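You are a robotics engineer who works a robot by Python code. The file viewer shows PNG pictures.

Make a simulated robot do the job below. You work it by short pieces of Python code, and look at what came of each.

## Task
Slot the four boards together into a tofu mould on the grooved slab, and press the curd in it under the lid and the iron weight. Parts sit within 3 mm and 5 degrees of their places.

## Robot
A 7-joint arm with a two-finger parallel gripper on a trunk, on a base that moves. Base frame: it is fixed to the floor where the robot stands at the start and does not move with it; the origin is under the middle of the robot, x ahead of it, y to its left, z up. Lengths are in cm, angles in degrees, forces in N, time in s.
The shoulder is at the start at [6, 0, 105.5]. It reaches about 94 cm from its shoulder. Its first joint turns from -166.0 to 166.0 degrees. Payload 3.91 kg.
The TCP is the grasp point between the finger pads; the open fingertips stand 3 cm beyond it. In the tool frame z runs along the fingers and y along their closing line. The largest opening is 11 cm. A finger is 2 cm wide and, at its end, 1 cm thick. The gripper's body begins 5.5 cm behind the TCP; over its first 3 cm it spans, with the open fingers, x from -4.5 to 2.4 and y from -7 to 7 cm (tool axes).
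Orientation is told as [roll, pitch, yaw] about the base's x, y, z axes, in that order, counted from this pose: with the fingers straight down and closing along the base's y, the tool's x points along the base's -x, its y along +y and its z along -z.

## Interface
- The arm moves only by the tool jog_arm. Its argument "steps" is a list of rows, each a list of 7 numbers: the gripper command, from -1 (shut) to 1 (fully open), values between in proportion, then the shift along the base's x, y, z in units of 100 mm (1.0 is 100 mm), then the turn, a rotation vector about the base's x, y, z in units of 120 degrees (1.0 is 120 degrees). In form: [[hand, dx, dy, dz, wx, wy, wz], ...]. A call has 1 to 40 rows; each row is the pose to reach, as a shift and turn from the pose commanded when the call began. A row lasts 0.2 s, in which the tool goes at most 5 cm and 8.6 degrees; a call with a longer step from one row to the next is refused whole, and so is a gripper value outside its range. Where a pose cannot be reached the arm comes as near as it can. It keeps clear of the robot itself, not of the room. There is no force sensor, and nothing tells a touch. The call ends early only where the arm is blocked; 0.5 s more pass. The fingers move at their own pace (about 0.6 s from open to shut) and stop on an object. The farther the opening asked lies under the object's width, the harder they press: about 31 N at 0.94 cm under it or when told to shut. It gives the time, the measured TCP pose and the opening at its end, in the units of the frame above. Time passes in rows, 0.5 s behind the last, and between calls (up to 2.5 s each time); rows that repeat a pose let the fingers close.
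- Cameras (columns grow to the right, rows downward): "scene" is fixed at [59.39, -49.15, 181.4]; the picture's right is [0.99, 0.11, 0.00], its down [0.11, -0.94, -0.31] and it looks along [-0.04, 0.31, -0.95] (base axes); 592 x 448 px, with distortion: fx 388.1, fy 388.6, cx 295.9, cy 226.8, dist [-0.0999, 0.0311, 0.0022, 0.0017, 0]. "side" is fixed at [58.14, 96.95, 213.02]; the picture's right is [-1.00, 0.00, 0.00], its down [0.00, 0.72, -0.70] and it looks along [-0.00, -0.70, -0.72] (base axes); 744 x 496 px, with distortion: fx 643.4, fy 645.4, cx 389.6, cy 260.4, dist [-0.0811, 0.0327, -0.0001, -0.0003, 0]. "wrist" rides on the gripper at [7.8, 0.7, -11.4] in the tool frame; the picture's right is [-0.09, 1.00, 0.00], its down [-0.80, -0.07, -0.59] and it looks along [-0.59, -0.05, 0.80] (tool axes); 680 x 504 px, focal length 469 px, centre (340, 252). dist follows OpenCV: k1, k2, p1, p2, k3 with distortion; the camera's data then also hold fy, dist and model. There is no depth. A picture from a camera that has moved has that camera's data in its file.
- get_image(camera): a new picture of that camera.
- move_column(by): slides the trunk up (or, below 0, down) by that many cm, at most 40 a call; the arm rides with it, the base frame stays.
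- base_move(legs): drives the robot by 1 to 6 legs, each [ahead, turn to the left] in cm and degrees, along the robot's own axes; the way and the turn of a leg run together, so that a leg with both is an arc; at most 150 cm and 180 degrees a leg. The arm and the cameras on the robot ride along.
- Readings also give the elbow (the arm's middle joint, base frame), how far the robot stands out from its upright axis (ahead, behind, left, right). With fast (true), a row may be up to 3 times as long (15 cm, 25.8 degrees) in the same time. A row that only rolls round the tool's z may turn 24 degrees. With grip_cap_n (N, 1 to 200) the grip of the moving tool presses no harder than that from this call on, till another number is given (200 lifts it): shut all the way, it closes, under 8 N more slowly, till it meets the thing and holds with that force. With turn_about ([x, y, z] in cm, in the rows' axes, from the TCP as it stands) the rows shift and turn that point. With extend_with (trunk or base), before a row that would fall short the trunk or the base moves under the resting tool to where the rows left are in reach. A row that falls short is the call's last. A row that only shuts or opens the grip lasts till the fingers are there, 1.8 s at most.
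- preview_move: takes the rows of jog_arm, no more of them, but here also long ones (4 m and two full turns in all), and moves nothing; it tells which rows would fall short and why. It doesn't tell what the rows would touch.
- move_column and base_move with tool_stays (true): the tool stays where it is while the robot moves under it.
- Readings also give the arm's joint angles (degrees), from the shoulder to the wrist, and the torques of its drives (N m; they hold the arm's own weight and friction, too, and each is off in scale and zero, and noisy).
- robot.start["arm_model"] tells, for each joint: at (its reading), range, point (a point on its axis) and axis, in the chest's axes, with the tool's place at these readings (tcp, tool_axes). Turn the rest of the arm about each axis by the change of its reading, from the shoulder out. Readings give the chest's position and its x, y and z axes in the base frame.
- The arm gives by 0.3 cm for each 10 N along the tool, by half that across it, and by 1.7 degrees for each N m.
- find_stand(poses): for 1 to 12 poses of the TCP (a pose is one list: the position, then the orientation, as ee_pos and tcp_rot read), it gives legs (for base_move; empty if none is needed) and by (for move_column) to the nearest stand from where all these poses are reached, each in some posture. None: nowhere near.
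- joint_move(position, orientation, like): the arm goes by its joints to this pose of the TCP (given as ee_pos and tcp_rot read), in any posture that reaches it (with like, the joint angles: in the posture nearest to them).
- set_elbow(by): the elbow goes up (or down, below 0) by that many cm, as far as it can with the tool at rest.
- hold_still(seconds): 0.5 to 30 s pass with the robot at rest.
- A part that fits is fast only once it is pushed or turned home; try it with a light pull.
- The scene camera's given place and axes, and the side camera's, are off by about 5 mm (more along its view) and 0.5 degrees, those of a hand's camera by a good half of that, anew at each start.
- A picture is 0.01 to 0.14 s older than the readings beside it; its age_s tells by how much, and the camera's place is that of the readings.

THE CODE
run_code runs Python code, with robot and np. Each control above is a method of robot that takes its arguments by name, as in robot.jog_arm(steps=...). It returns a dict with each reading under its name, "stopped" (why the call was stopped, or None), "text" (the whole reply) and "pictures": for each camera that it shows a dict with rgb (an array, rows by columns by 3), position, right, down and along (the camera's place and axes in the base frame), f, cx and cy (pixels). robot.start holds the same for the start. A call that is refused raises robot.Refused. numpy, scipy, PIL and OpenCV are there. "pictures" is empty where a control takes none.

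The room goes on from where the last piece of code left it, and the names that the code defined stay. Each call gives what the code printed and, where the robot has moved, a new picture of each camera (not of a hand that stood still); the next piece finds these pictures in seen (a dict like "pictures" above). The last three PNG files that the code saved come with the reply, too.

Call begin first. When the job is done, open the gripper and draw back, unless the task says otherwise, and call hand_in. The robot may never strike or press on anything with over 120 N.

Request:
begin()

```text
The code runs in /workdir/runs/start0.
time_s: 0.0
ee_pos: [36.35, -32.25, 103.06]
tcp_rot: [0.0, 0.0, 0.0]
opening: 10.99
joint angles: [60.9, 16.1, 16.7, 110.5, -5.6, 54.2, -41.5]
joint torques: [1.04, -15.99, -0.12, -6.36, 0.08, -0.02, 0.11]
elbow: [13.95, -11.59, 140.67]
trunk travel left (down, up): [-50.0, 11.0]
robot x, y, heading: [-0.04, 0.34, 0.1]
stands out: [42.3, 25.0, 25.8, 39.3]
chest position: [0.05, 0.03, 105.49]
chest axes: [[1.0, 0.0, 0.0], [0.0, 1.0, 0.0], [0.0, 0.0, 1.0]]
at 0 s; pictures: scene, wrist, side
```

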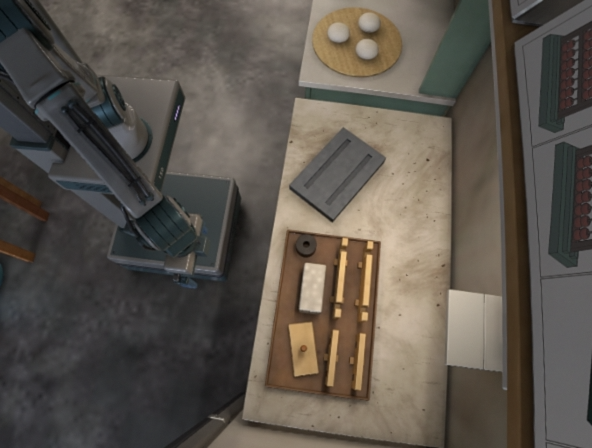

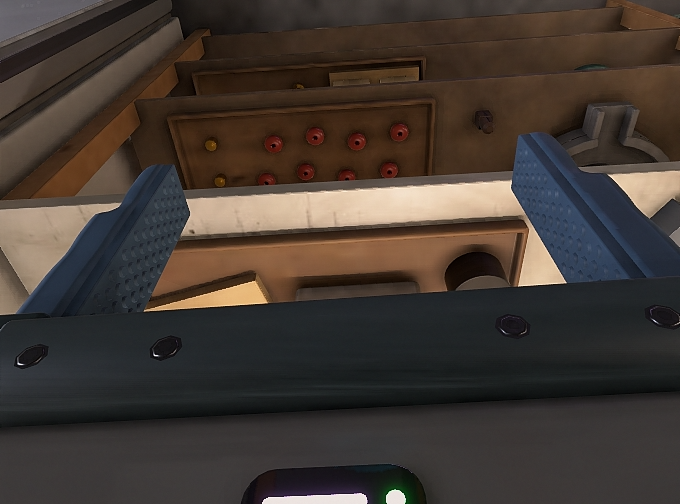

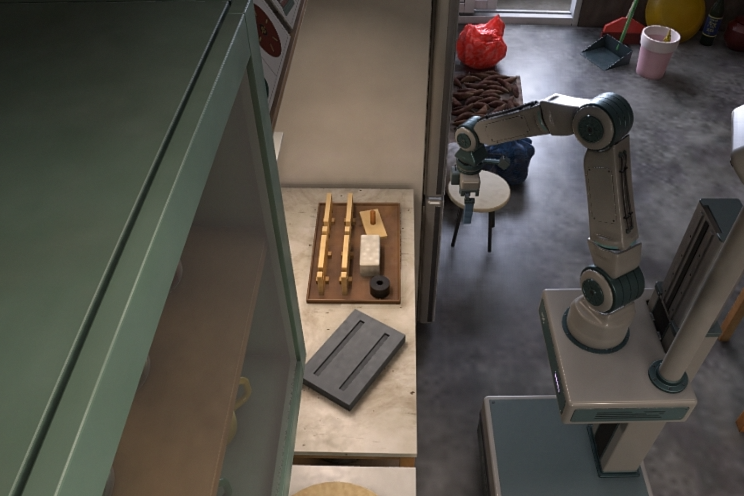

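```python
from PIL import Image
import cv2, json
S=robot.start
print(S.keys())
for k,v in S['pictures'].items():
    print(k,{a:(b if a!='rgb' else b.shape) for a,b in v.items()})
print(S['arm_model'])
def crop(p,box,s,name):
    im=Image.fromarray(p['rgb']).crop(box)
    im=im.resize((int(im.width*s),int(im.height*s)),Image.BICUBIC); im.save(name)
crop(S['pictures']['scene'],(240,110,420,420),4,'a.png')
crop(S['pictures']['side'],(280,180,440,420),5,'b.png')
```

```text
dict_keys(['stopped', 'text', 'time_s', 'ee_pos', 'tcp_rot', 'opening', 'joint angles', 'joint torques', 'elbow', 'trunk travel left (down, up)', 'robot x, y, heading', 'stands out', 'chest position', 'chest axes', 'pictures', 'arm_model'])
scene {'position': array([ 59.39, -49.15, 181.4 ]), 'right': array([0.9935, 0.114 , 0.    ]), 'down': array([ 0.1085, -0.945 , -0.3085]), 'along': array([-0.0352,  0.3064, -0.9512]), 'f': 388.1, 'cx': 295.9, 'cy': 226.8, 'fy': 388.6, 'dist': array([-0.0999,  0.0311,  0.0022,  0.0017,  0.    ]), 'model': 'radial', 'age_s': 0.142, 'rgb': (448, 592, 3)}
wrist {'position': array([ 28.75, -31.69, 114.52]), 'right': array([8.750e-02, 9.961e-01, 9.000e-04]), 'down': array([ 0.801 , -0.0708,  0.5944]), 'along': array([ 0.5922, -0.0512, -0.8041]), 'f': 469.3, 'cx': 340.0, 'cy': 252.0, 'age_s': 0.133, 'rgb': (504, 680, 3)}
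side {'position': array([ 58.14,  96.95, 213.02]), 'right': array([-1.    ,  0.0041,  0.    ]), 'down': array([ 0.0029,  0.7176, -0.6964]), 'along': array([-0.0028, -0.6964, -0.7176]), 'f': 643.4, 'cx': 389.6, 'cy': 260.4, 'fy': 645.4, 'dist': array([-0.0811,  0.0327, -0.0001, -0.0003,  0.    ]), 'model': 'radial', 'age_s': 0.134, 'rgb': (496, 744, 3)}
{'at': [60.87, 16.12, 16.66, 110.49, -5.63, 54.16, -41.52], 'range': [[-164.0, 164.0], [-84.0, 118.0], [-147.0, 147.0], [2.0, 147.0], [-164.0, 164.0], [-115.0, 115.0], [-172.0, 172.0]], 'point': [[6.0, 0.0, -15.99], [6.0, 0.0, 0.01], [7.54, -2.76, 10.96], [13.78, -11.72, 35.51], [21.98, -19.48, 32.0], [36.42, -32.27, 18.06], [36.42, -32.27, 11.06]], 'axis': [[0.0, 0.0, -1.0], [0.8735, 0.4869, 0.0], [0.1352, -0.2425, 0.9607], [0.7027, 0.7071, 0.0796], [0.607, -0.5373, -0.5855], [0.6628, 0.7488, 0.0001], [0.0, 0.0001, -1.0]], 'slides': [False, False, False, False, False, False, False], 'tcp': [36.42, -32.27, -2.44], 'tool_axes': [[-1.0, -0.0001, 0.0], [-0.0001, 1.0, 0.0001], [0.0, 0.0001, -1.0]]}
at 0 s; pictures: a.png, b.png
```

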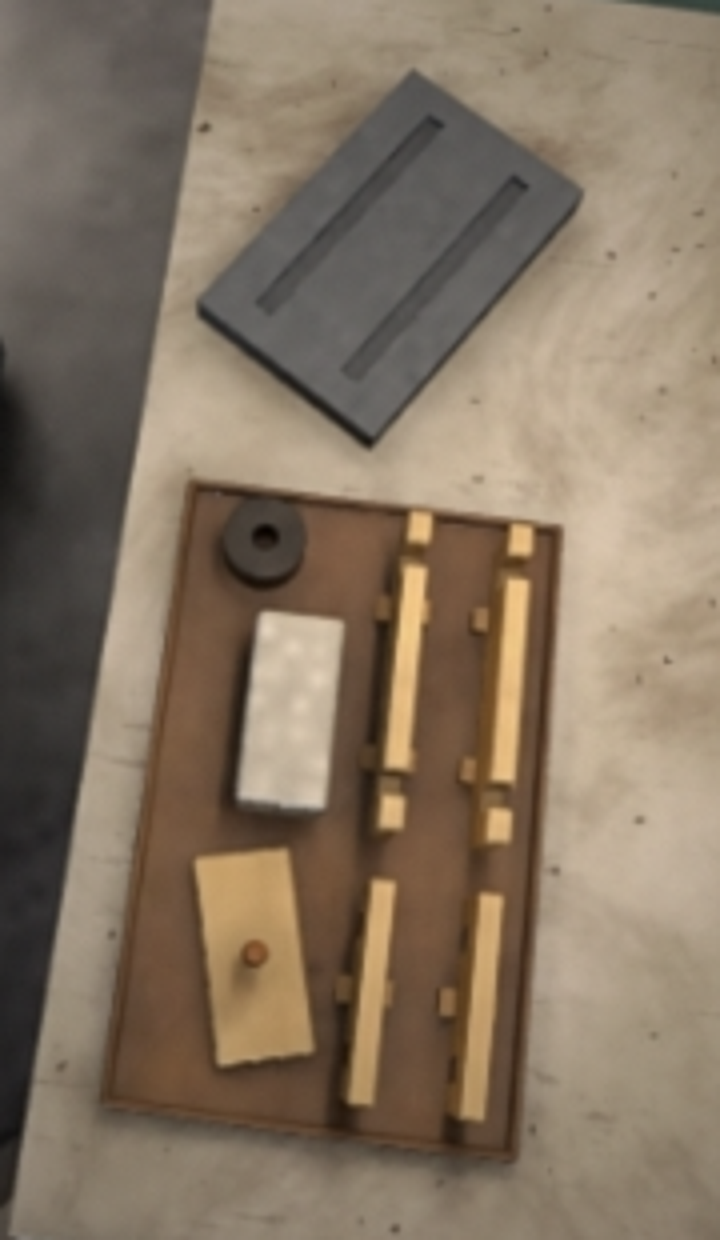

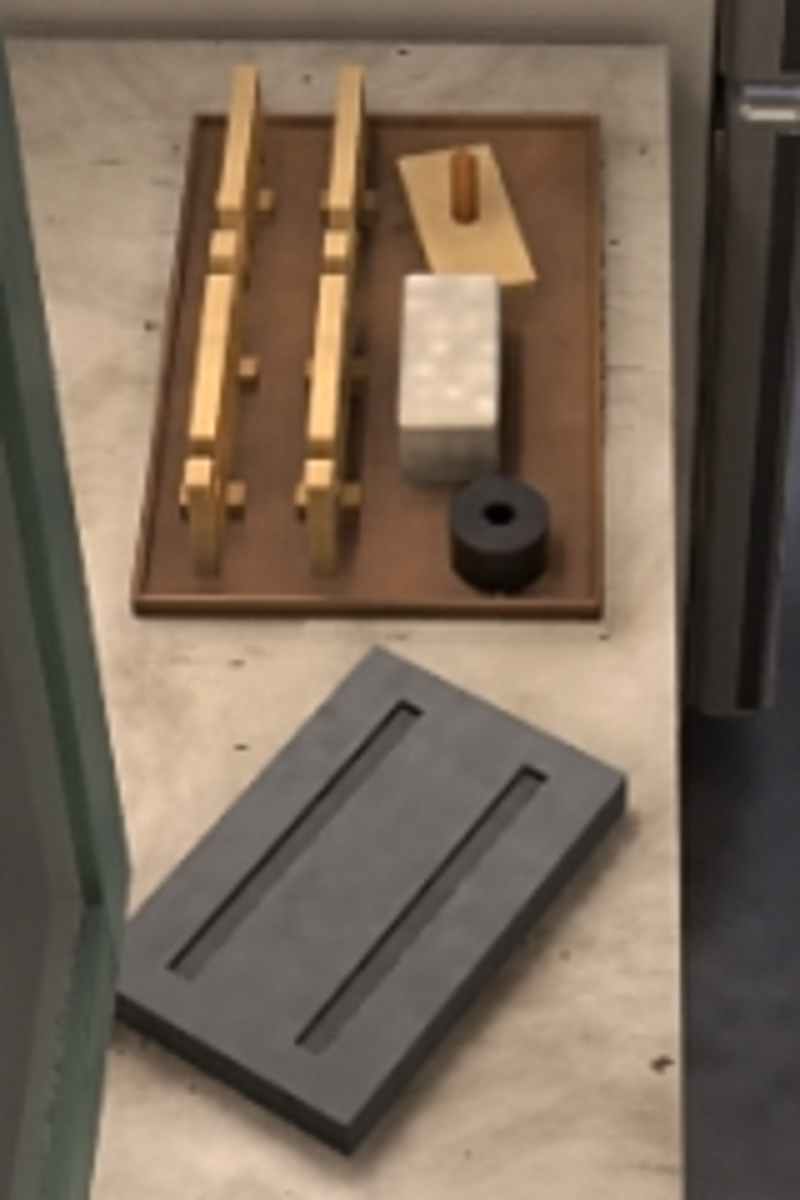

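```python
from scipy.spatial.transform import Rotation as Rot
np.set_printoptions(precision=2,suppress=True,linewidth=150)
def KD(p):
    K=np.array([[p['f'],0,p['cx']],[0,p.get('fy',p['f']),p['cy']],[0,0,1.]])
    D=np.array(p.get('dist',np.zeros(5)),float)
    return K,D
def RM(p):
    R=np.array([p['right'],p['down'],p['along']],float)
    u,s,vt=np.linalg.svd(R); return u@vt
def ray(p,uv):
    K,D=KD(p)
    n=cv2.undistortPoints(np.array([[uv]],float),K,D)[0,0]
    d=RM(p).T@np.array([n[0],n[1],1.]); return np.array(p['position'],float),d/np.linalg.norm(d)
def onz(p,uv,z):
    o,d=ray(p,uv); return o+d*(z-o[2])/d[2]
def proj(p,X):
    K,D=KD(p); X=np.atleast_2d(np.array(X,float))
    c=(X-p['position'])@RM(p).T
    return cv2.projectPoints(c,np.zeros(3),np.zeros(3),K,D)[0][:,0]
def tri(obs):
    A=np.zeros((3,3));b=np.zeros(3);rs=[]
    for p,uv in obs:
        o,d=ray(p,uv);M=np.eye(3)-np.outer(d,d);A+=M;b+=M@o;rs.append((o,M))
    X=np.linalg.solve(A,b)
    return X,[round(float(np.linalg.norm(M@(X-o))),2) for o,M in rs]
sc=S['pictures']['scene'];sd=S['pictures']['side']
A=lambda x,y:(240+x/4-.5,110+y/4-.5)
B=lambda x,y:(280+x/5-.5,180+y/5-.5)
pts={'slab near':(A(371,432),B(378,646)),'slab left':(A(198,303),B(626,776)),'slab far':(A(414,69),B(350,1126)),
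'g1 a':(A(263,311),B(536,770)),'g1 b':(A(437,119),B(308,1049)),'g2 a':(A(351,376),B(412,706)),'g2 b':(A(521,181),B(178,974)),
'weight':(A(265,537),B(498,513)),'curd c1':(A(258,611),B(499,428)),'curd c2':(A(345,619),B(399,428)),'curd c3':(A(236,802),B(497,275)),'curd c4':(A(327,809),B(405,274)),
'peg':(A(255,953),B(463,153)),'lid1':(A(216,1066),B(489,145)),'lid2':(A(314,1052),B(398,159)),'lid3':(A(195,857),B(536,281)),
'L1 end':(A(421,512),B(320,484)),'L2 end':(A(522,525),B(199,484)),'S1 end':(A(358,1104),B(353,66)),'S2 end':(A(471,1120),B(247,66)),
'tray1':(A(191,482),B(602,601)),'tray2':(A(562,526),B(134,601)),'tray3':(A(104,1102),B(600,117))}
for k,(a,b) in pts.items(): print(k,*tri([(sc,a),(sd,b)]))
```

```text
slab near [ 66.07 -13.07  81.24] [0.81, 0.81]
slab left [53.08 -4.73 80.87] [0.75, 0.75]
slab far [66.67 16.1  81.03] [0.59, 0.59]
g1 a [57.72 -4.92 81.12] [0.76, 0.76]
g1 b [68.75 11.94 81.16] [0.67, 0.67]
g2 a [64.26 -9.1  81.13] [0.71, 0.71]
g2 b [75.27  7.61 81.04] [0.73, 0.73]
weight [ 59.69 -21.61  82.37] [0.84, 0.84]
curd c1 [ 59.72 -26.9   83.56] [0.79, 0.79]
curd c2 [ 65.31 -26.8   83.63] [0.76, 0.76]
curd c3 [ 59.79 -39.12  83.66] [0.91, 0.91]
curd c4 [ 65.29 -38.93  83.87] [0.77, 0.77]
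peg [ 61.9  -48.01  85.24] [0.89, 0.89]
lid1 [ 60.41 -54.96  79.79] [0.97, 0.97]
lid2 [ 66.2  -53.46  79.91] [0.83, 0.83]
lid3 [ 57.55 -42.49  79.97] [0.9, 0.9]
L1 end [ 69.3  -19.96  86.44] [0.71, 0.71]
L2 end [ 75.81 -20.04  86.32] [0.71, 0.71]
S1 end [ 68.78 -55.83  85.4 ] [0.9, 0.9]
S2 end [ 75.4  -56.04  85.19] [0.85, 0.85]
tray1 [ 54.12 -17.57  79.72] [0.75, 0.75]
tray2 [ 79.71 -17.7   79.45] [0.74, 0.74]
tray3 [ 53.59 -57.89  79.6 ] [0.78, 0.78]
at 0 s; pictures: none, as the robot has not moved
```

```python
print('base FR',tri([(sc,(224,274)),(sd,(485,397))]))
print('table corner near',tri([(sc,(244,421)),(sd,(413,189))]))
print('table corner far',tri([(sc,(296,98)),(sd,(416,454))]))
print('chest FR',tri([(sc,(162,190)),(sd,(545,291))]))
print('fridge handle',tri([(sc,(212,417)),(sd,(441,202))]))
for z in (25,30,35): print(z,onz(sc,(224,274),z),onz(sc,(236,178),z),onz(sc,(108,252),z))
print(robot.find_stand(poses=[[75.5,-50,83,0,0,90],[75.5,-29,83,0,0,90],[70,8,83,0,0,-33],[63,3.5,83,0,0,57],[60,-22,81,0,0,0],[70,8,98,0,0,-33],[75.5,-50,98,0,0,90]]))
crop(S['pictures']['scene'],(0,0,592,448),2,'a.png')
crop(S['pictures']['side'],(0,0,744,496),2,'b.png')
```

```text
base FR (array([ 25.63, -21.97,  23.25]), [0.64, 0.64])
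table corner near (array([ 49.15, -67.11,  77.65]), [0.63, 0.63])
table corner far (array([51.24, 27.08, 77.82]), [0.59, 0.59])
chest FR (array([ 18.34, -12.81,  87.93]), [1.04, 1.04])
fridge handle (array([ 39.67, -68.4 ,  70.93]), [0.43, 0.43])
25 [ 26.65 -22.27  25.  ] [24.58 20.82 25.  ] [-24.57 -18.96  25.  ]
30 [ 27.69 -23.13  30.  ] [25.69 18.58 30.  ] [-21.89 -19.93  30.  ]
35 [ 28.74 -23.99  35.  ] [26.8  16.34 35.  ] [-19.2  -20.89  35.  ]
{'stopped': None, 'text': 'legs: [[0.0, -33.7], [27.04, 0.0], [0.0, 33.7]]\nby: 0.0', 'legs': [[0.0, -33.7], [27.04, 0.0], [0.0, 33.7]], 'by': 0.0, 'pictures': {}}
at 0 s; pictures: scene, wrist, side, a.png, b.png
```

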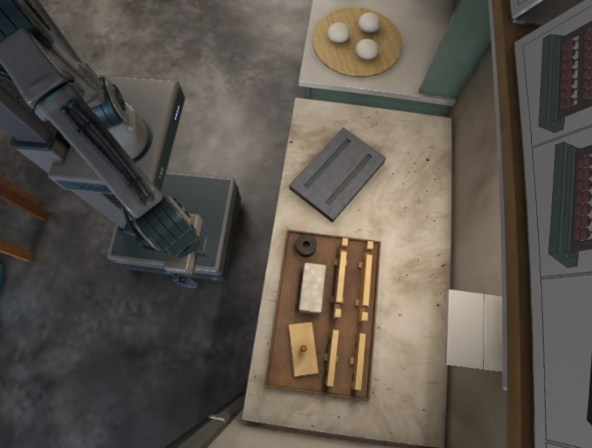

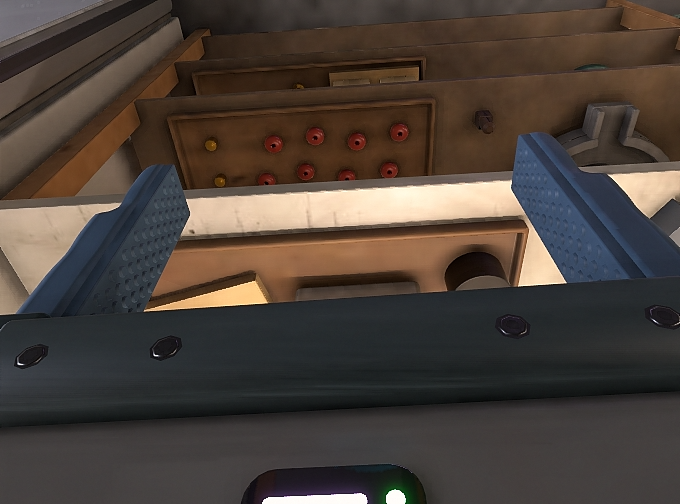

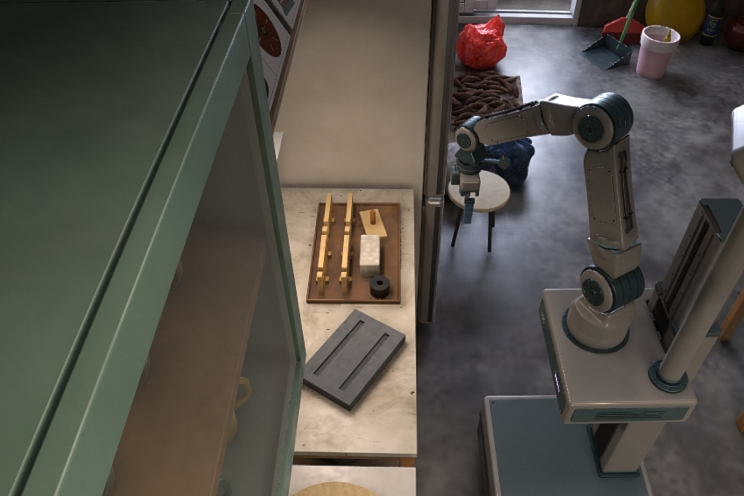

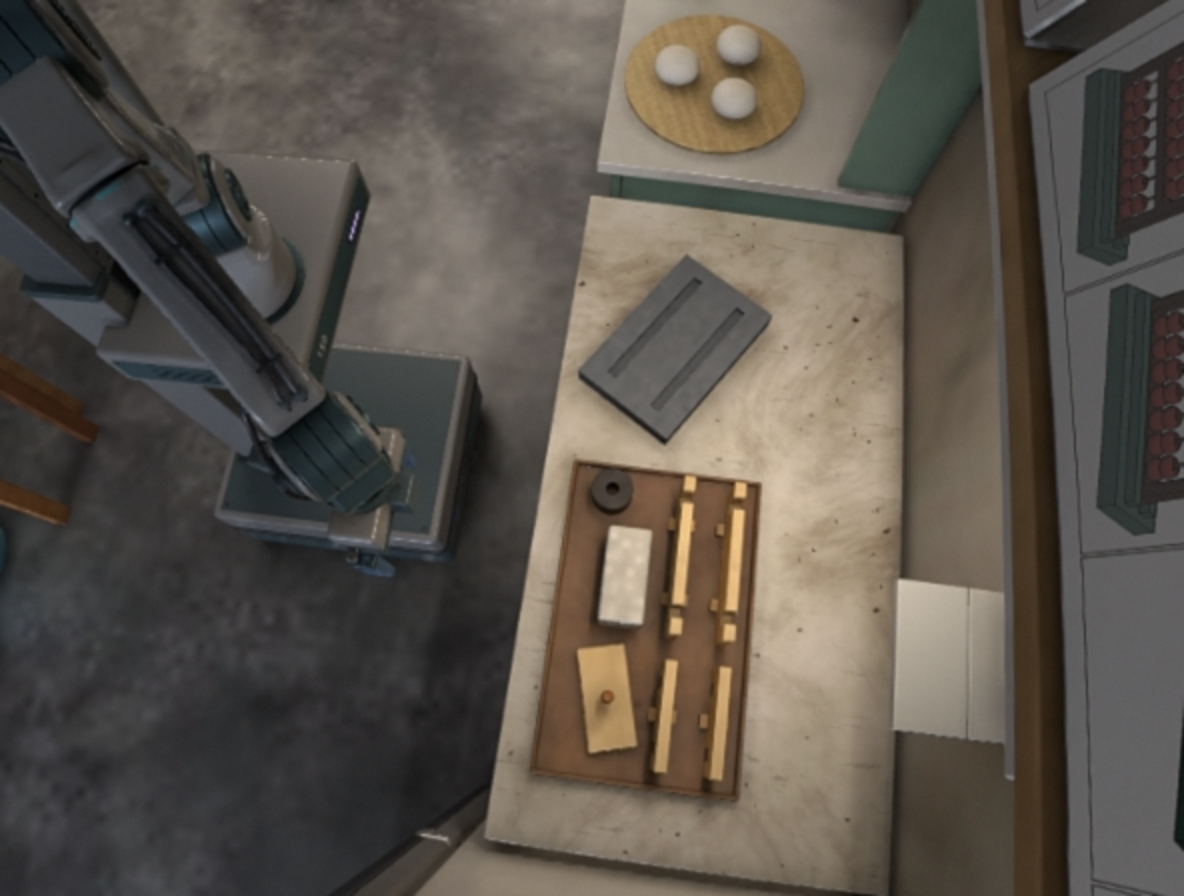

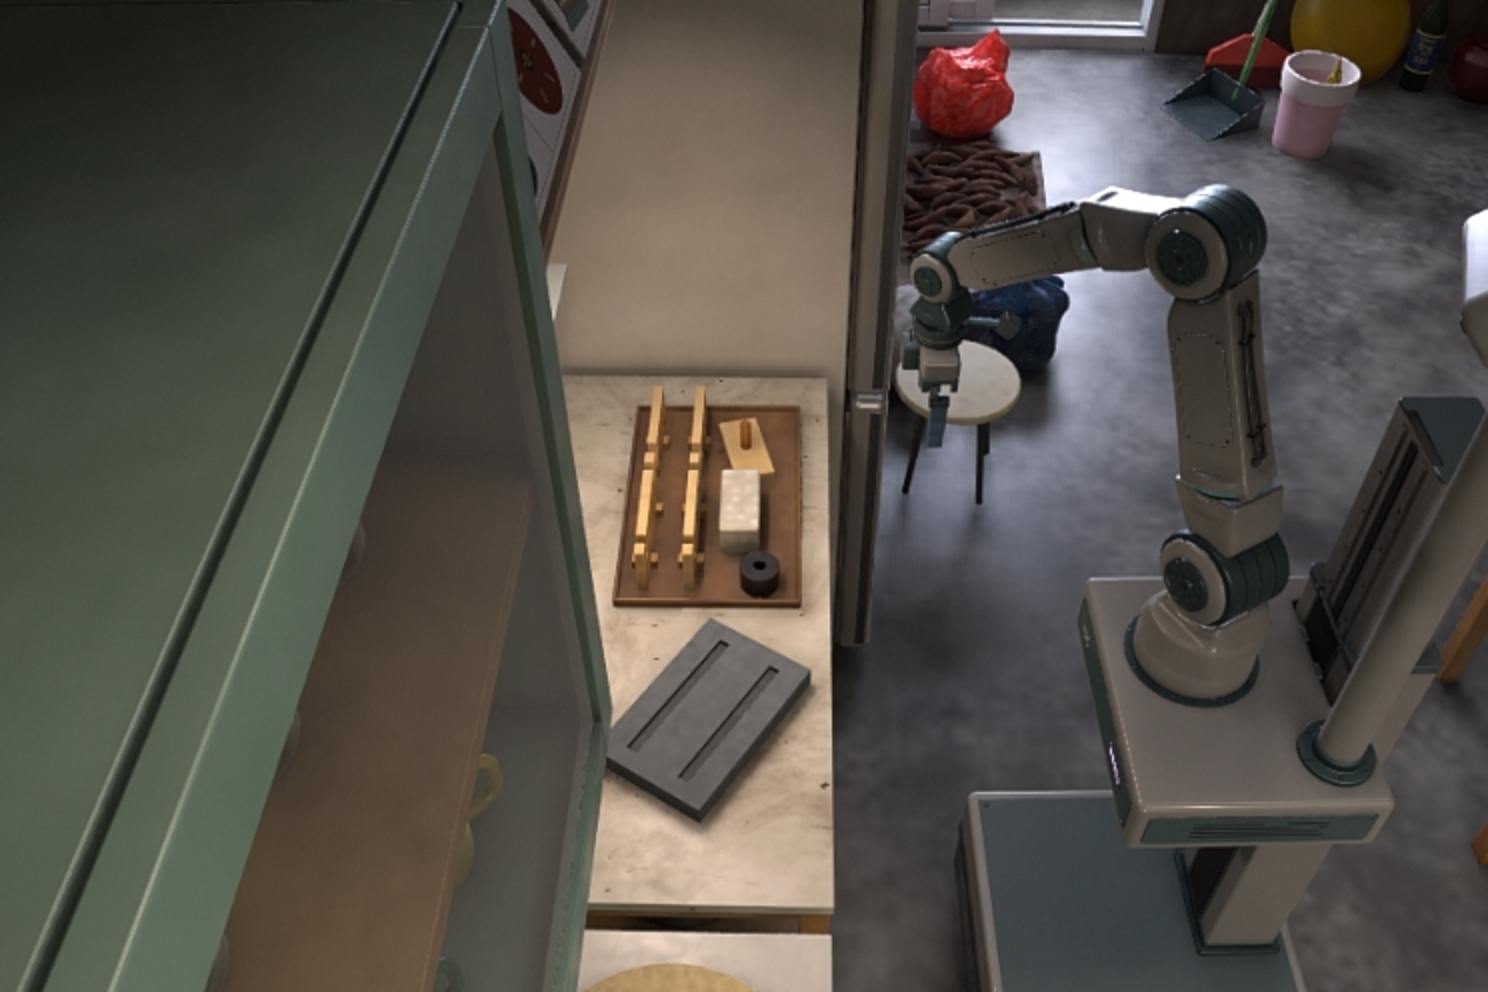

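```python
R0=np.diag([-1.,1,-1])
def Rof(rpy): return Rot.from_euler('xyz',rpy,degrees=True).as_matrix()@R0
def rpyof(R): return Rot.from_matrix(R@R0.T).as_euler('xyz',degrees=True)
st={'r':S,'g':1.0}
def show(r):
    print('t',r['time_s'],'pos',r['ee_pos'],'rot',r['tcp_rot'],'open',r['opening'],'stopped',r['stopped'],'\n  q',r['joint angles'],'tq',r['joint torques'])
def upd(r,pr=True):
    st['r']=r
    if pr: show(r)
    return r
def pose(): return np.array(st['r']['ee_pos'],float),Rof(st['r']['tcp_rot'])
def rows_to(pos=None,rpy=None,g=None,v=3.0,w=7.0,hold=1):
    p,R=pose()
    d=np.zeros(3) if pos is None else np.array(pos,float)-p
    rv=np.zeros(3) if rpy is None else Rot.from_matrix(Rof(rpy)@R.T).as_rotvec(degrees=True)
    n=int(max(1,np.ceil(np.linalg.norm(d)/v),np.ceil(np.linalg.norm(rv)/w)))
    n=min(n,40-hold)
    g=st['g'] if g is None else g
    rows=[[g,*(d*(i/n)/10),*(rv*(i/n)/120)] for i in range(1,n+1)]
    rows+= [rows[-1]]*hold
    return [[float(x) for x in r] for r in rows],g
def go(pos=None,rpy=None,g=None,v=3.0,w=7.0,hold=1,pr=True,**kw):
    rows,g=rows_to(pos,rpy,g,v,w,hold); st['g']=g
    r=upd(robot.jog_arm(steps=rows,**kw),pr)
    if r['stopped']: print(r['text'])
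    return r
def rel(d,rv=(0,0,0),g=None,v=3.0,w=7.0,hold=1,pr=True,**kw):
    d=np.array(d,float);rv=np.array(rv,float)
    n=int(max(1,np.ceil(np.linalg.norm(d)/v-1e-9),np.ceil(np.linalg.norm(rv)/w-1e-9)))
    g=st['g'] if g is None else g; st['g']=g
    rows=[[float(x) for x in [g,*(d*(i/n)/10),*(rv*(i/n)/120)]] for i in range(1,n+1)]
    rows+=[rows[-1]]*hold
    r=upd(robot.jog_arm(steps=rows,**kw),pr)
    if r['stopped']: print(r['text'])
    return r
r=go([38,10,105],[0,0,0])
print(r['pictures'].keys())
r=upd(robot.base_move(legs=[[0,-55],[24.4,0],[0,55]]))
print(r['text'])
```

```text
t 3.5 pos [38.09, 10.02, 104.88] rot [-0.1, 0.0, 0.0] open 10.99 stopped None 
  q [26.3, -0.8, 43.5, 127.7, 0.6, 53.0, 16.8] tq [2.34, -7.81, -1.51, -6.2, 0.18, -0.13, 0.02]
dict_keys([])
t 10.3 pos [51.93, -9.88, 104.96] rot [0.0, 0.0, 0.1] open 10.99 stopped None 
  q [26.3, -0.7, 43.4, 127.6, 0.6, 52.9, 16.7] tq [1.47, -7.36, -0.89, -6.25, 0.16, -0.02, 0.01]
time_s: 10.3
ee_pos: [51.93, -9.88, 104.96]
tcp_rot: [0.0, 0.0, 0.1]
opening: 10.99
joint angles: [26.3, -0.7, 43.4, 127.6, 0.6, 52.9, 16.7]
joint torques: [1.47, -7.36, -0.89, -6.25, 0.16, -0.02, 0.01]
elbow: [23.27, -18.71, 143.3]
trunk travel left (down, up): [-50.0, 11.0]
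robot x, y, heading: [13.95, -19.77, -0.1]
stands out: [43.5, 25.0, 25.8, 25.8]
chest position: [13.89, -19.98, 105.56]
chest axes: [[1.0, 0.0014, -0.0001], [-0.0014, 1.0, 0.0], [0.0001, 0.0, 1.0]]
at 10 s; pictures: scene, wrist, side
```

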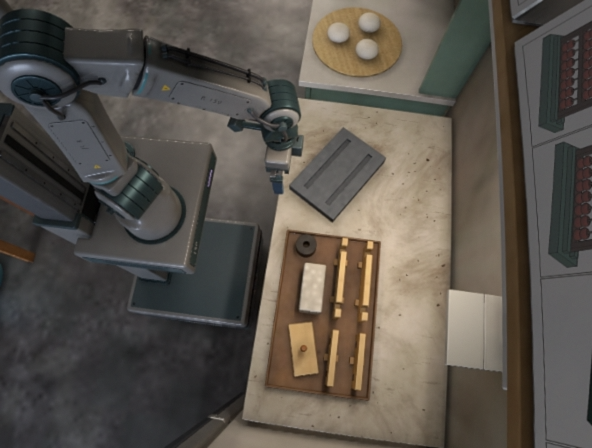

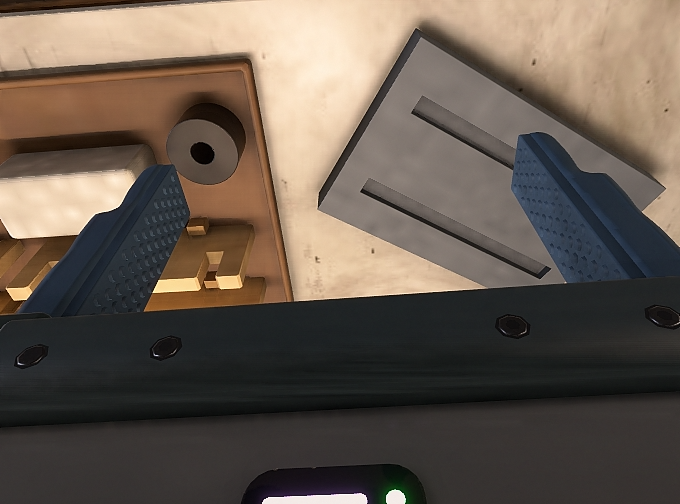

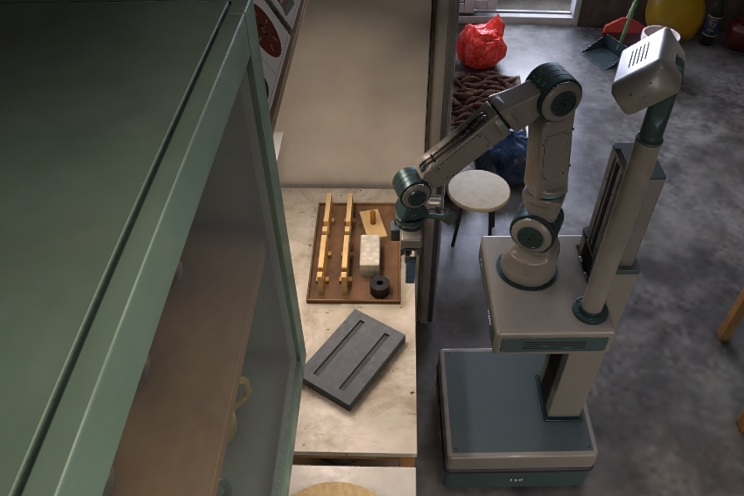

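```python
V={}
def snap(name,save=None,s=2,box=(0,0,680,340)):
    r=robot.get_image(camera='wrist'); p=r['pictures']['wrist']
    p=dict(p)
    src=r if 'ee_pos' in r else st['r']
    p['ee']=np.array(src['ee_pos']);p['rot']=np.array(src['tcp_rot']);p['open']=src['opening']
    V[name]=p
    if save: crop(p,box,s,save)
    return p
def hv(yaw): return np.array([np.cos(np.radians(yaw)),np.sin(np.radians(yaw)),0.])
C=np.array([66.5,1.4,0])
go(C-4.5*hv(-33)+[0,0,99],[0,0,-33]); p=snap('s1','a.png')
r=robot.get_image(camera='wrist');print(r['text'])
go(C-3*hv(10)+[0,0,100],[0,0,10]); p=snap('s2','b.png')
go(C-5*hv(57)+[0,0,104],[0,0,57]); p=snap('s3','c.png')
```

```text
t 12.5 pos [62.83, 3.9, 98.94] rot [-0.2, -0.2, -33.3] open 10.99 stopped None 
  q [-2.5, 28.8, 34.7, 103.7, -20.1, 53.9, 79.3] tq [1.75, -18.26, 1.7, -5.67, 0.11, -0.1, 0.01]
taken
t 14.3 pos [63.61, 0.79, 99.97] rot [0.2, 0.1, 10.4] open 10.99 stopped None 
  q [9.5, 29.7, 45.8, 104.9, -25.2, 56.0, 36.4] tq [0.95, -17.76, 2.64, -5.31, 0.14, -0.11, 0.14]
t 16.5 pos [63.74, -2.94, 104.1] rot [-0.1, 0.0, 57.1] open 10.99 stopped None 
  q [24.4, 30.2, 60.9, 104.4, -29.6, 63.1, -9.8] tq [1.06, -15.22, 3.25, -5.92, 0.03, -0.06, 0.15]
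at 17 s; pictures: scene, wrist, side, a.png, b.png, c.png
```

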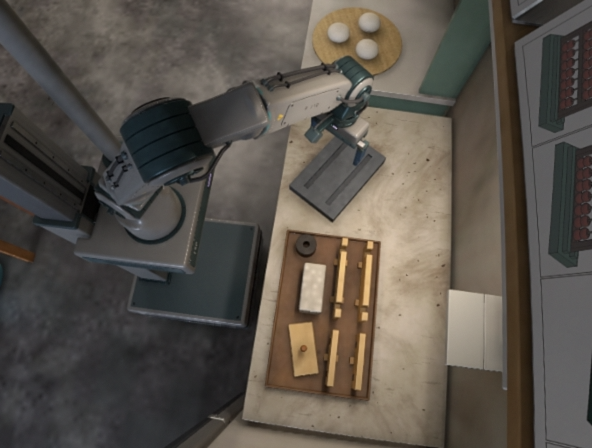

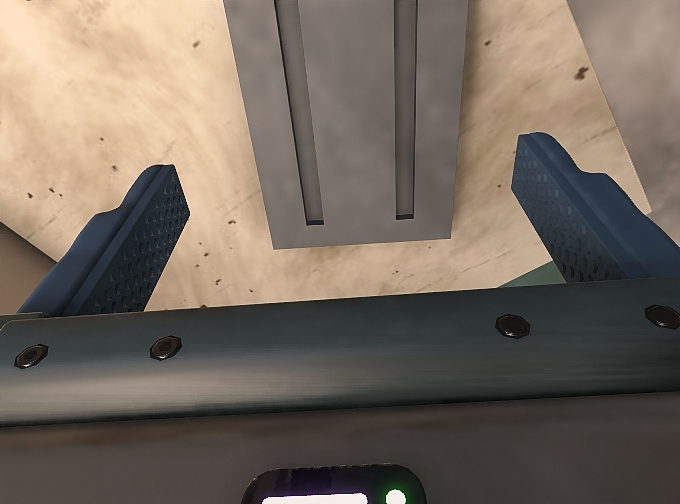

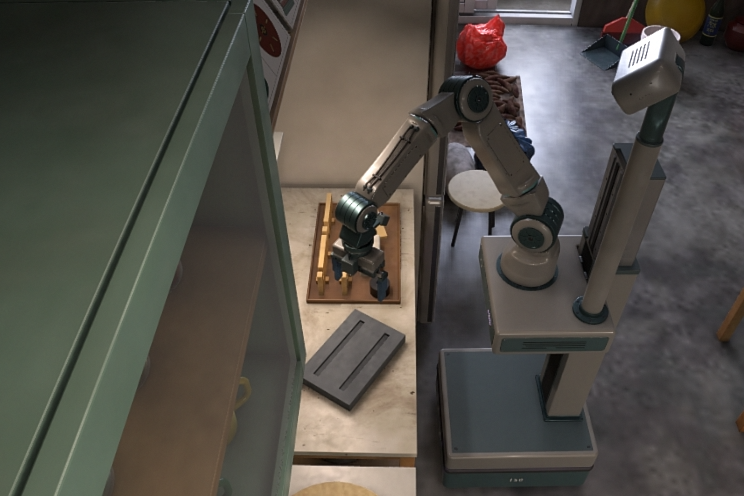

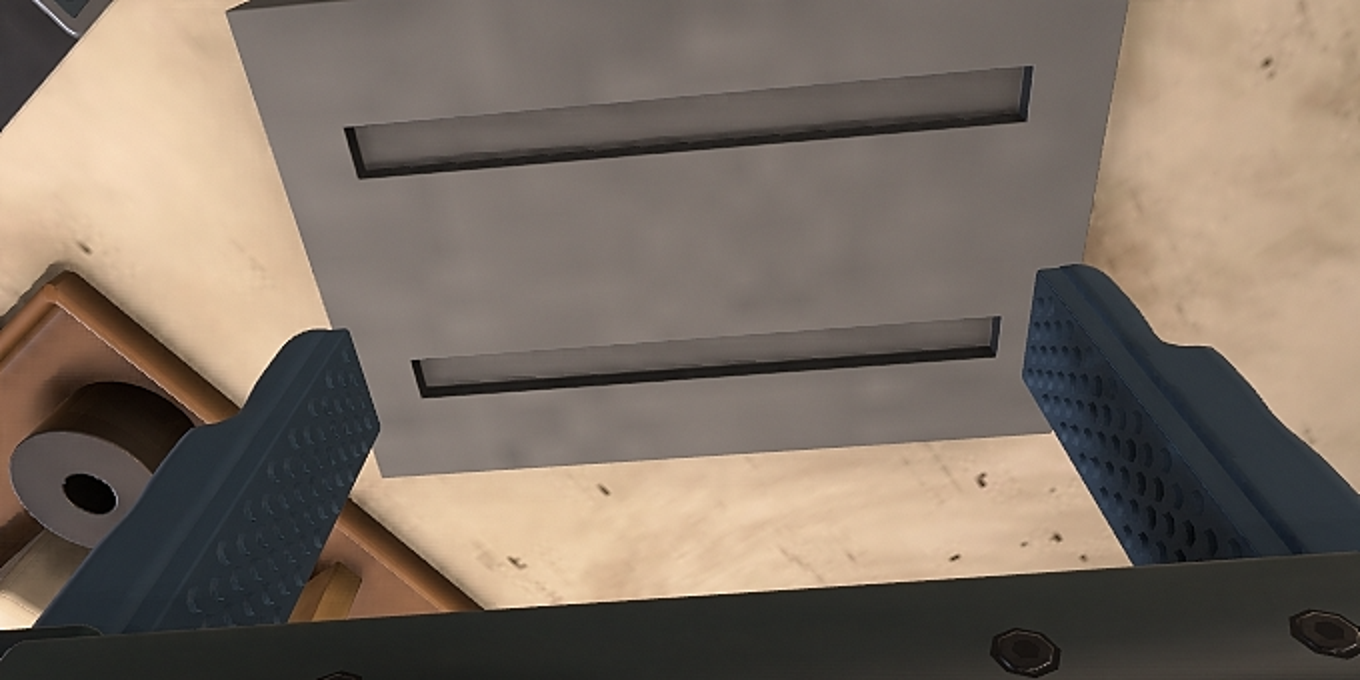

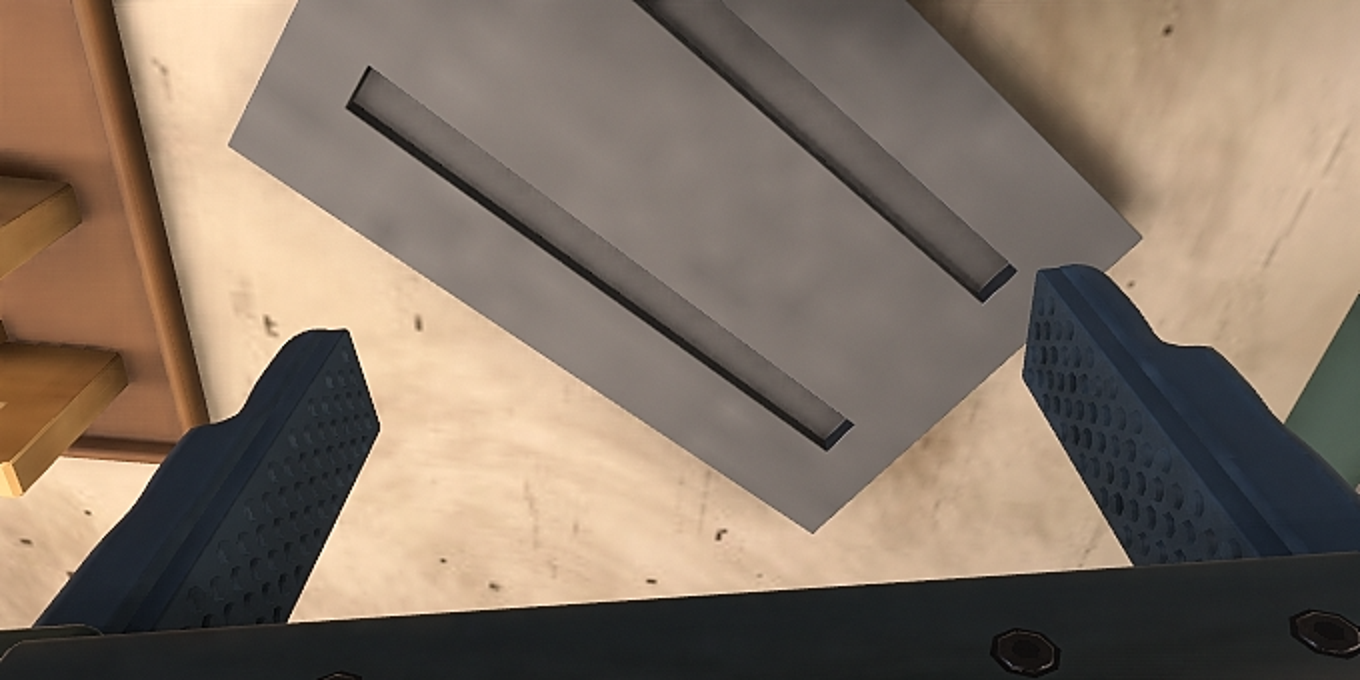

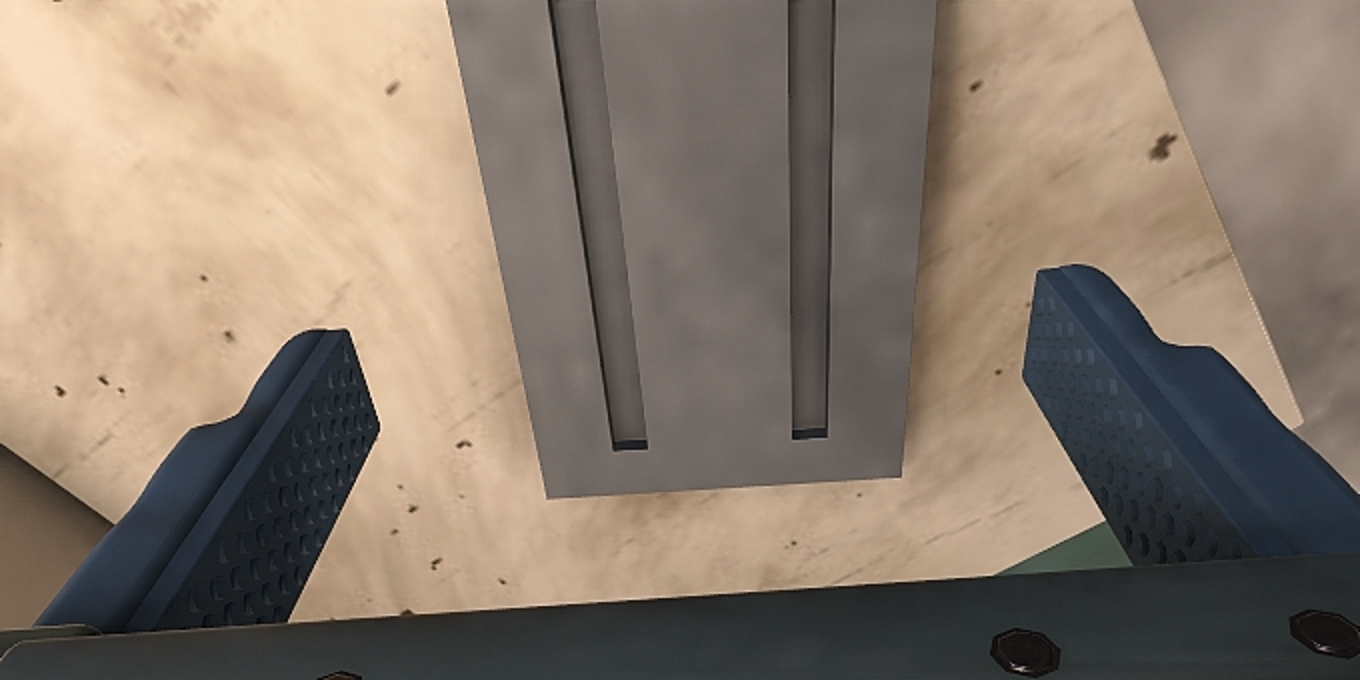

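```python
go(C-10*hv(57)+[0,0,100],[0,0,57]); p=snap('s4')
go(C-5*hv(90)+[0,0,100],[0,0,90]); p=snap('s5')
go(C-1*hv(-33)+[0,0,91],[0,0,-33]); p=snap('s6')
go(C-7*hv(-80)+[0,0,100],[0,0,-80]); p=snap('s7')
print(robot.preview_move(steps=rows_to(C-8*hv(-123)+[0,0,100],[0,0,-123])[0])['text'])
for k,p in V.items():
    R=Rof(p['rot']); print(k,R.T@(p['position']-p['ee']),Rot.from_matrix(RM(p)@R).as_rotvec(degrees=True))
def sheet(names,fn,cols=2,box=(0,0,680,330),s=1):
    w,h=int((box[2]-box[0])*s),int((box[3]-box[1])*s)
    im=Image.new('RGB',(w*cols,h*((len(names)+cols-1)//cols)))
    for i,n in enumerate(names):
        a=V[n]['rgb'] if isinstance(n,str) else n
        im.paste(Image.fromarray(a).crop(box).resize((w,h),Image.BICUBIC),((i%cols)*w,(i//cols)*h))
    im.save(fn)
sheet(['s4','s5','s6','s7'],'a.png')
```

```text
t 17.6 pos [61.0, -6.82, 99.9] rot [-0.1, 0.0, 57.0] open 10.99 stopped None 
  q [30.8, 27.8, 60.5, 115.2, -30.2, 54.1, -11.6] tq [1.16, -13.99, 3.19, -6.02, 0.13, 0.05, 0.06]
t 19.1 pos [66.55, -3.66, 100.03] rot [0.4, 0.2, 89.7] open 10.99 stopped None 
  q [25.0, 39.9, 63.3, 102.3, -39.7, 64.0, -37.7] tq [0.87, -16.64, 4.74, -5.08, -0.02, -0.06, 0.18]
t 23.2 pos [65.67, 2.02, 91.09] rot [-0.2, -0.2, -33.0] open 10.99 stopped None 
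  q [-5.2, 37.0, 27.5, 103.7, -23.6, 45.1, 78.1] tq [1.22, -20.37, 2.13, -4.92, -0.03, -0.11, 0.02]
t 25.4 pos [65.22, 8.2, 99.97] rot [0.0, 0.1, -80.1] open 10.99 stopped None 
  q [-17.5, 31.0, 19.9, 93.9, -11.9, 57.1, 121.4] tq [1.29, -20.58, 1.27, -5.75, 0.07, 0.05, 0.09]
every row is in reach
s1 [  7.57   0.65 -11.43] [ 27.48  30.11 -91.5 ]
s2 [  7.82   0.61 -11.52] [ 27.76  30.18 -91.37]
s3 [  7.68   0.6  -11.45] [ 27.57  30.09 -91.63]
s4 [  7.93   0.47 -11.48] [ 27.58  30.1  -91.53]
s5 [  7.83   0.75 -11.47] [ 27.49  30.06 -91.59]
s6 [  7.73   0.67 -11.36] [ 27.58  30.23 -91.58]
s7 [  7.84   0.82 -11.38] [ 27.57  30.11 -91.6 ]
at 25 s; pictures: scene, wrist, side, a.png
```

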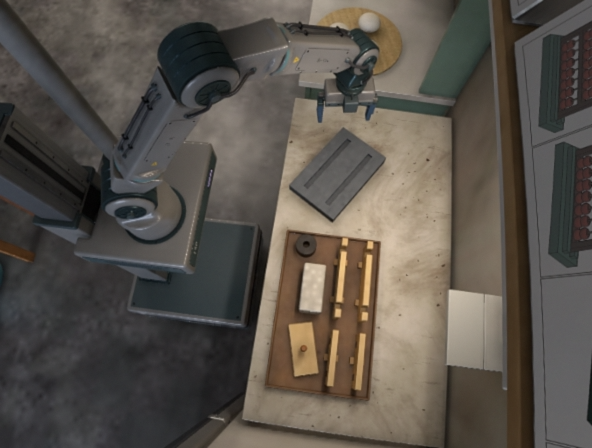

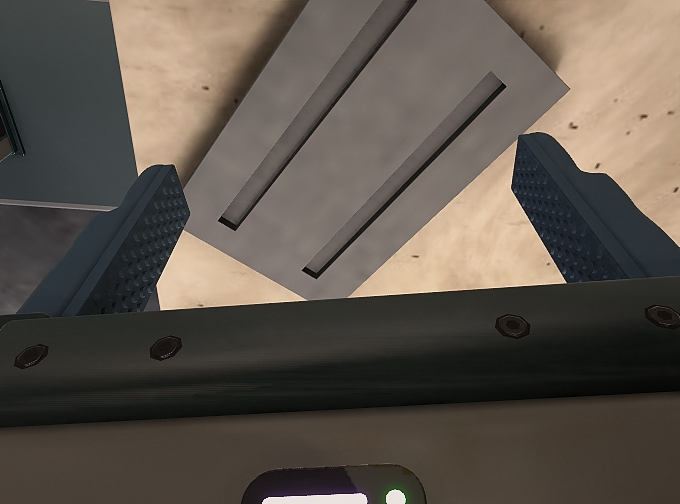

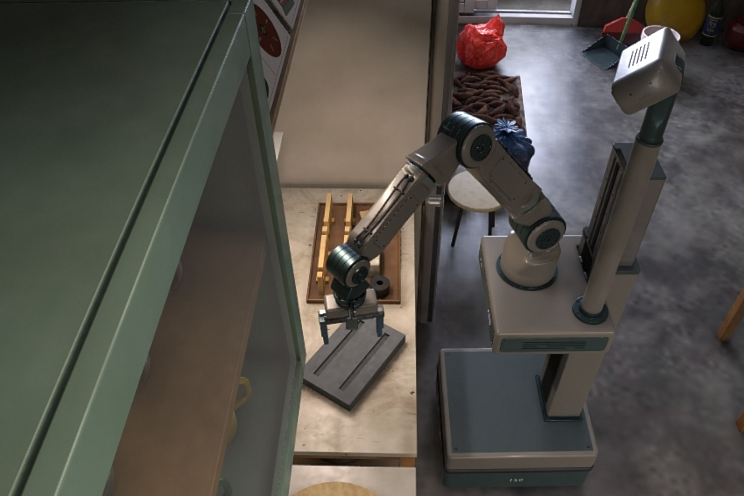

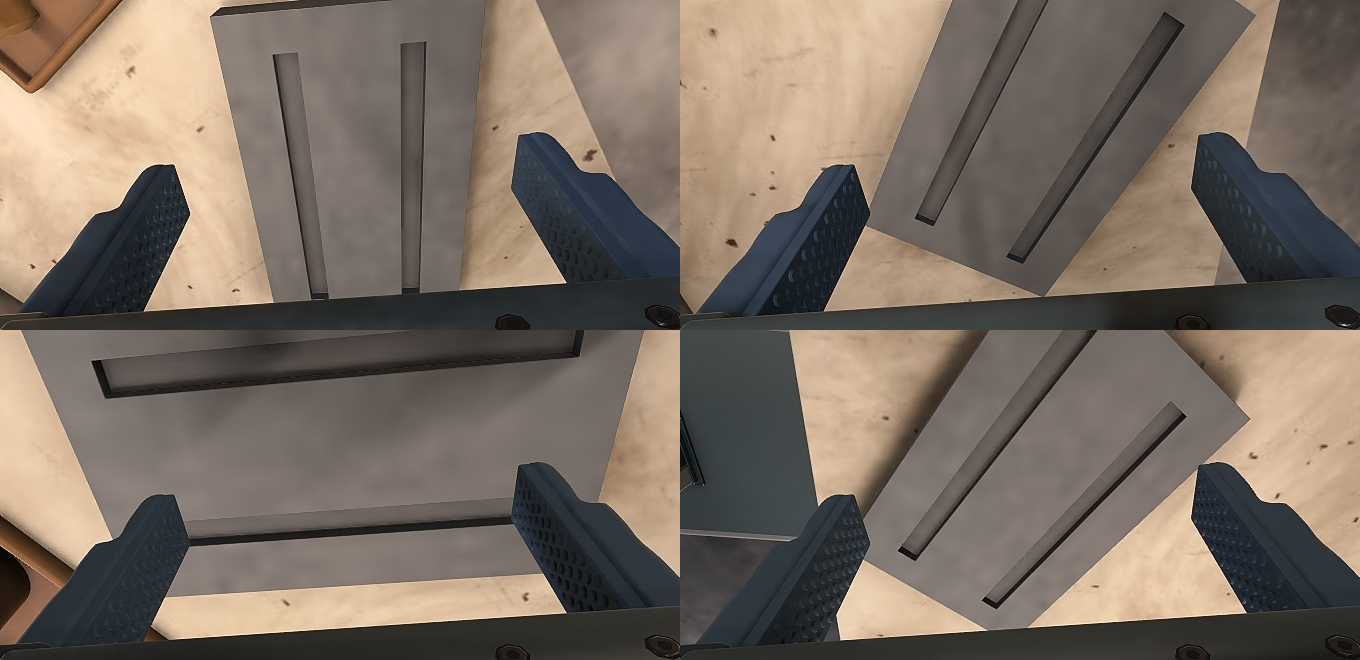

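```python
go([62,-29,100],[0,0,0]); snap('t1','a.png')
go([61,-48,100],[0,0,0]); snap('t2','b.png')
go([54,-35,104],[0,0,0]); snap('t3','c.png')
```

```text
t 28.6 pos [61.97, -28.88, 99.87] rot [0.1, 0.1, 0.2] open 10.99 stopped None 
  q [38.8, 18.7, 31.6, 115.2, -12.6, 49.5, -0.5] tq [1.11, -15.43, 0.27, -5.54, 0.0, 0.04, 0.2]
t 30.5 pos [61.11, -48.11, 100.08] rot [0.1, 0.1, 0.1] open 10.99 stopped None 
  q [54.5, 27.1, 26.2, 101.4, -14.2, 54.9, -22.6] tq [0.95, -18.78, 1.17, -5.88, -0.02, -0.12, 0.18]
t 32.2 pos [54.0, -35.02, 104.09] rot [-0.1, -0.1, 0.1] open 10.99 stopped None 
  q [52.8, 5.8, 30.7, 122.7, -3.9, 52.2, -20.0] tq [1.66, -10.98, -0.29, -6.5, 0.13, 0.12, 0.02]
at 32 s; pictures: scene, wrist, side, a.png, b.png, c.png
```

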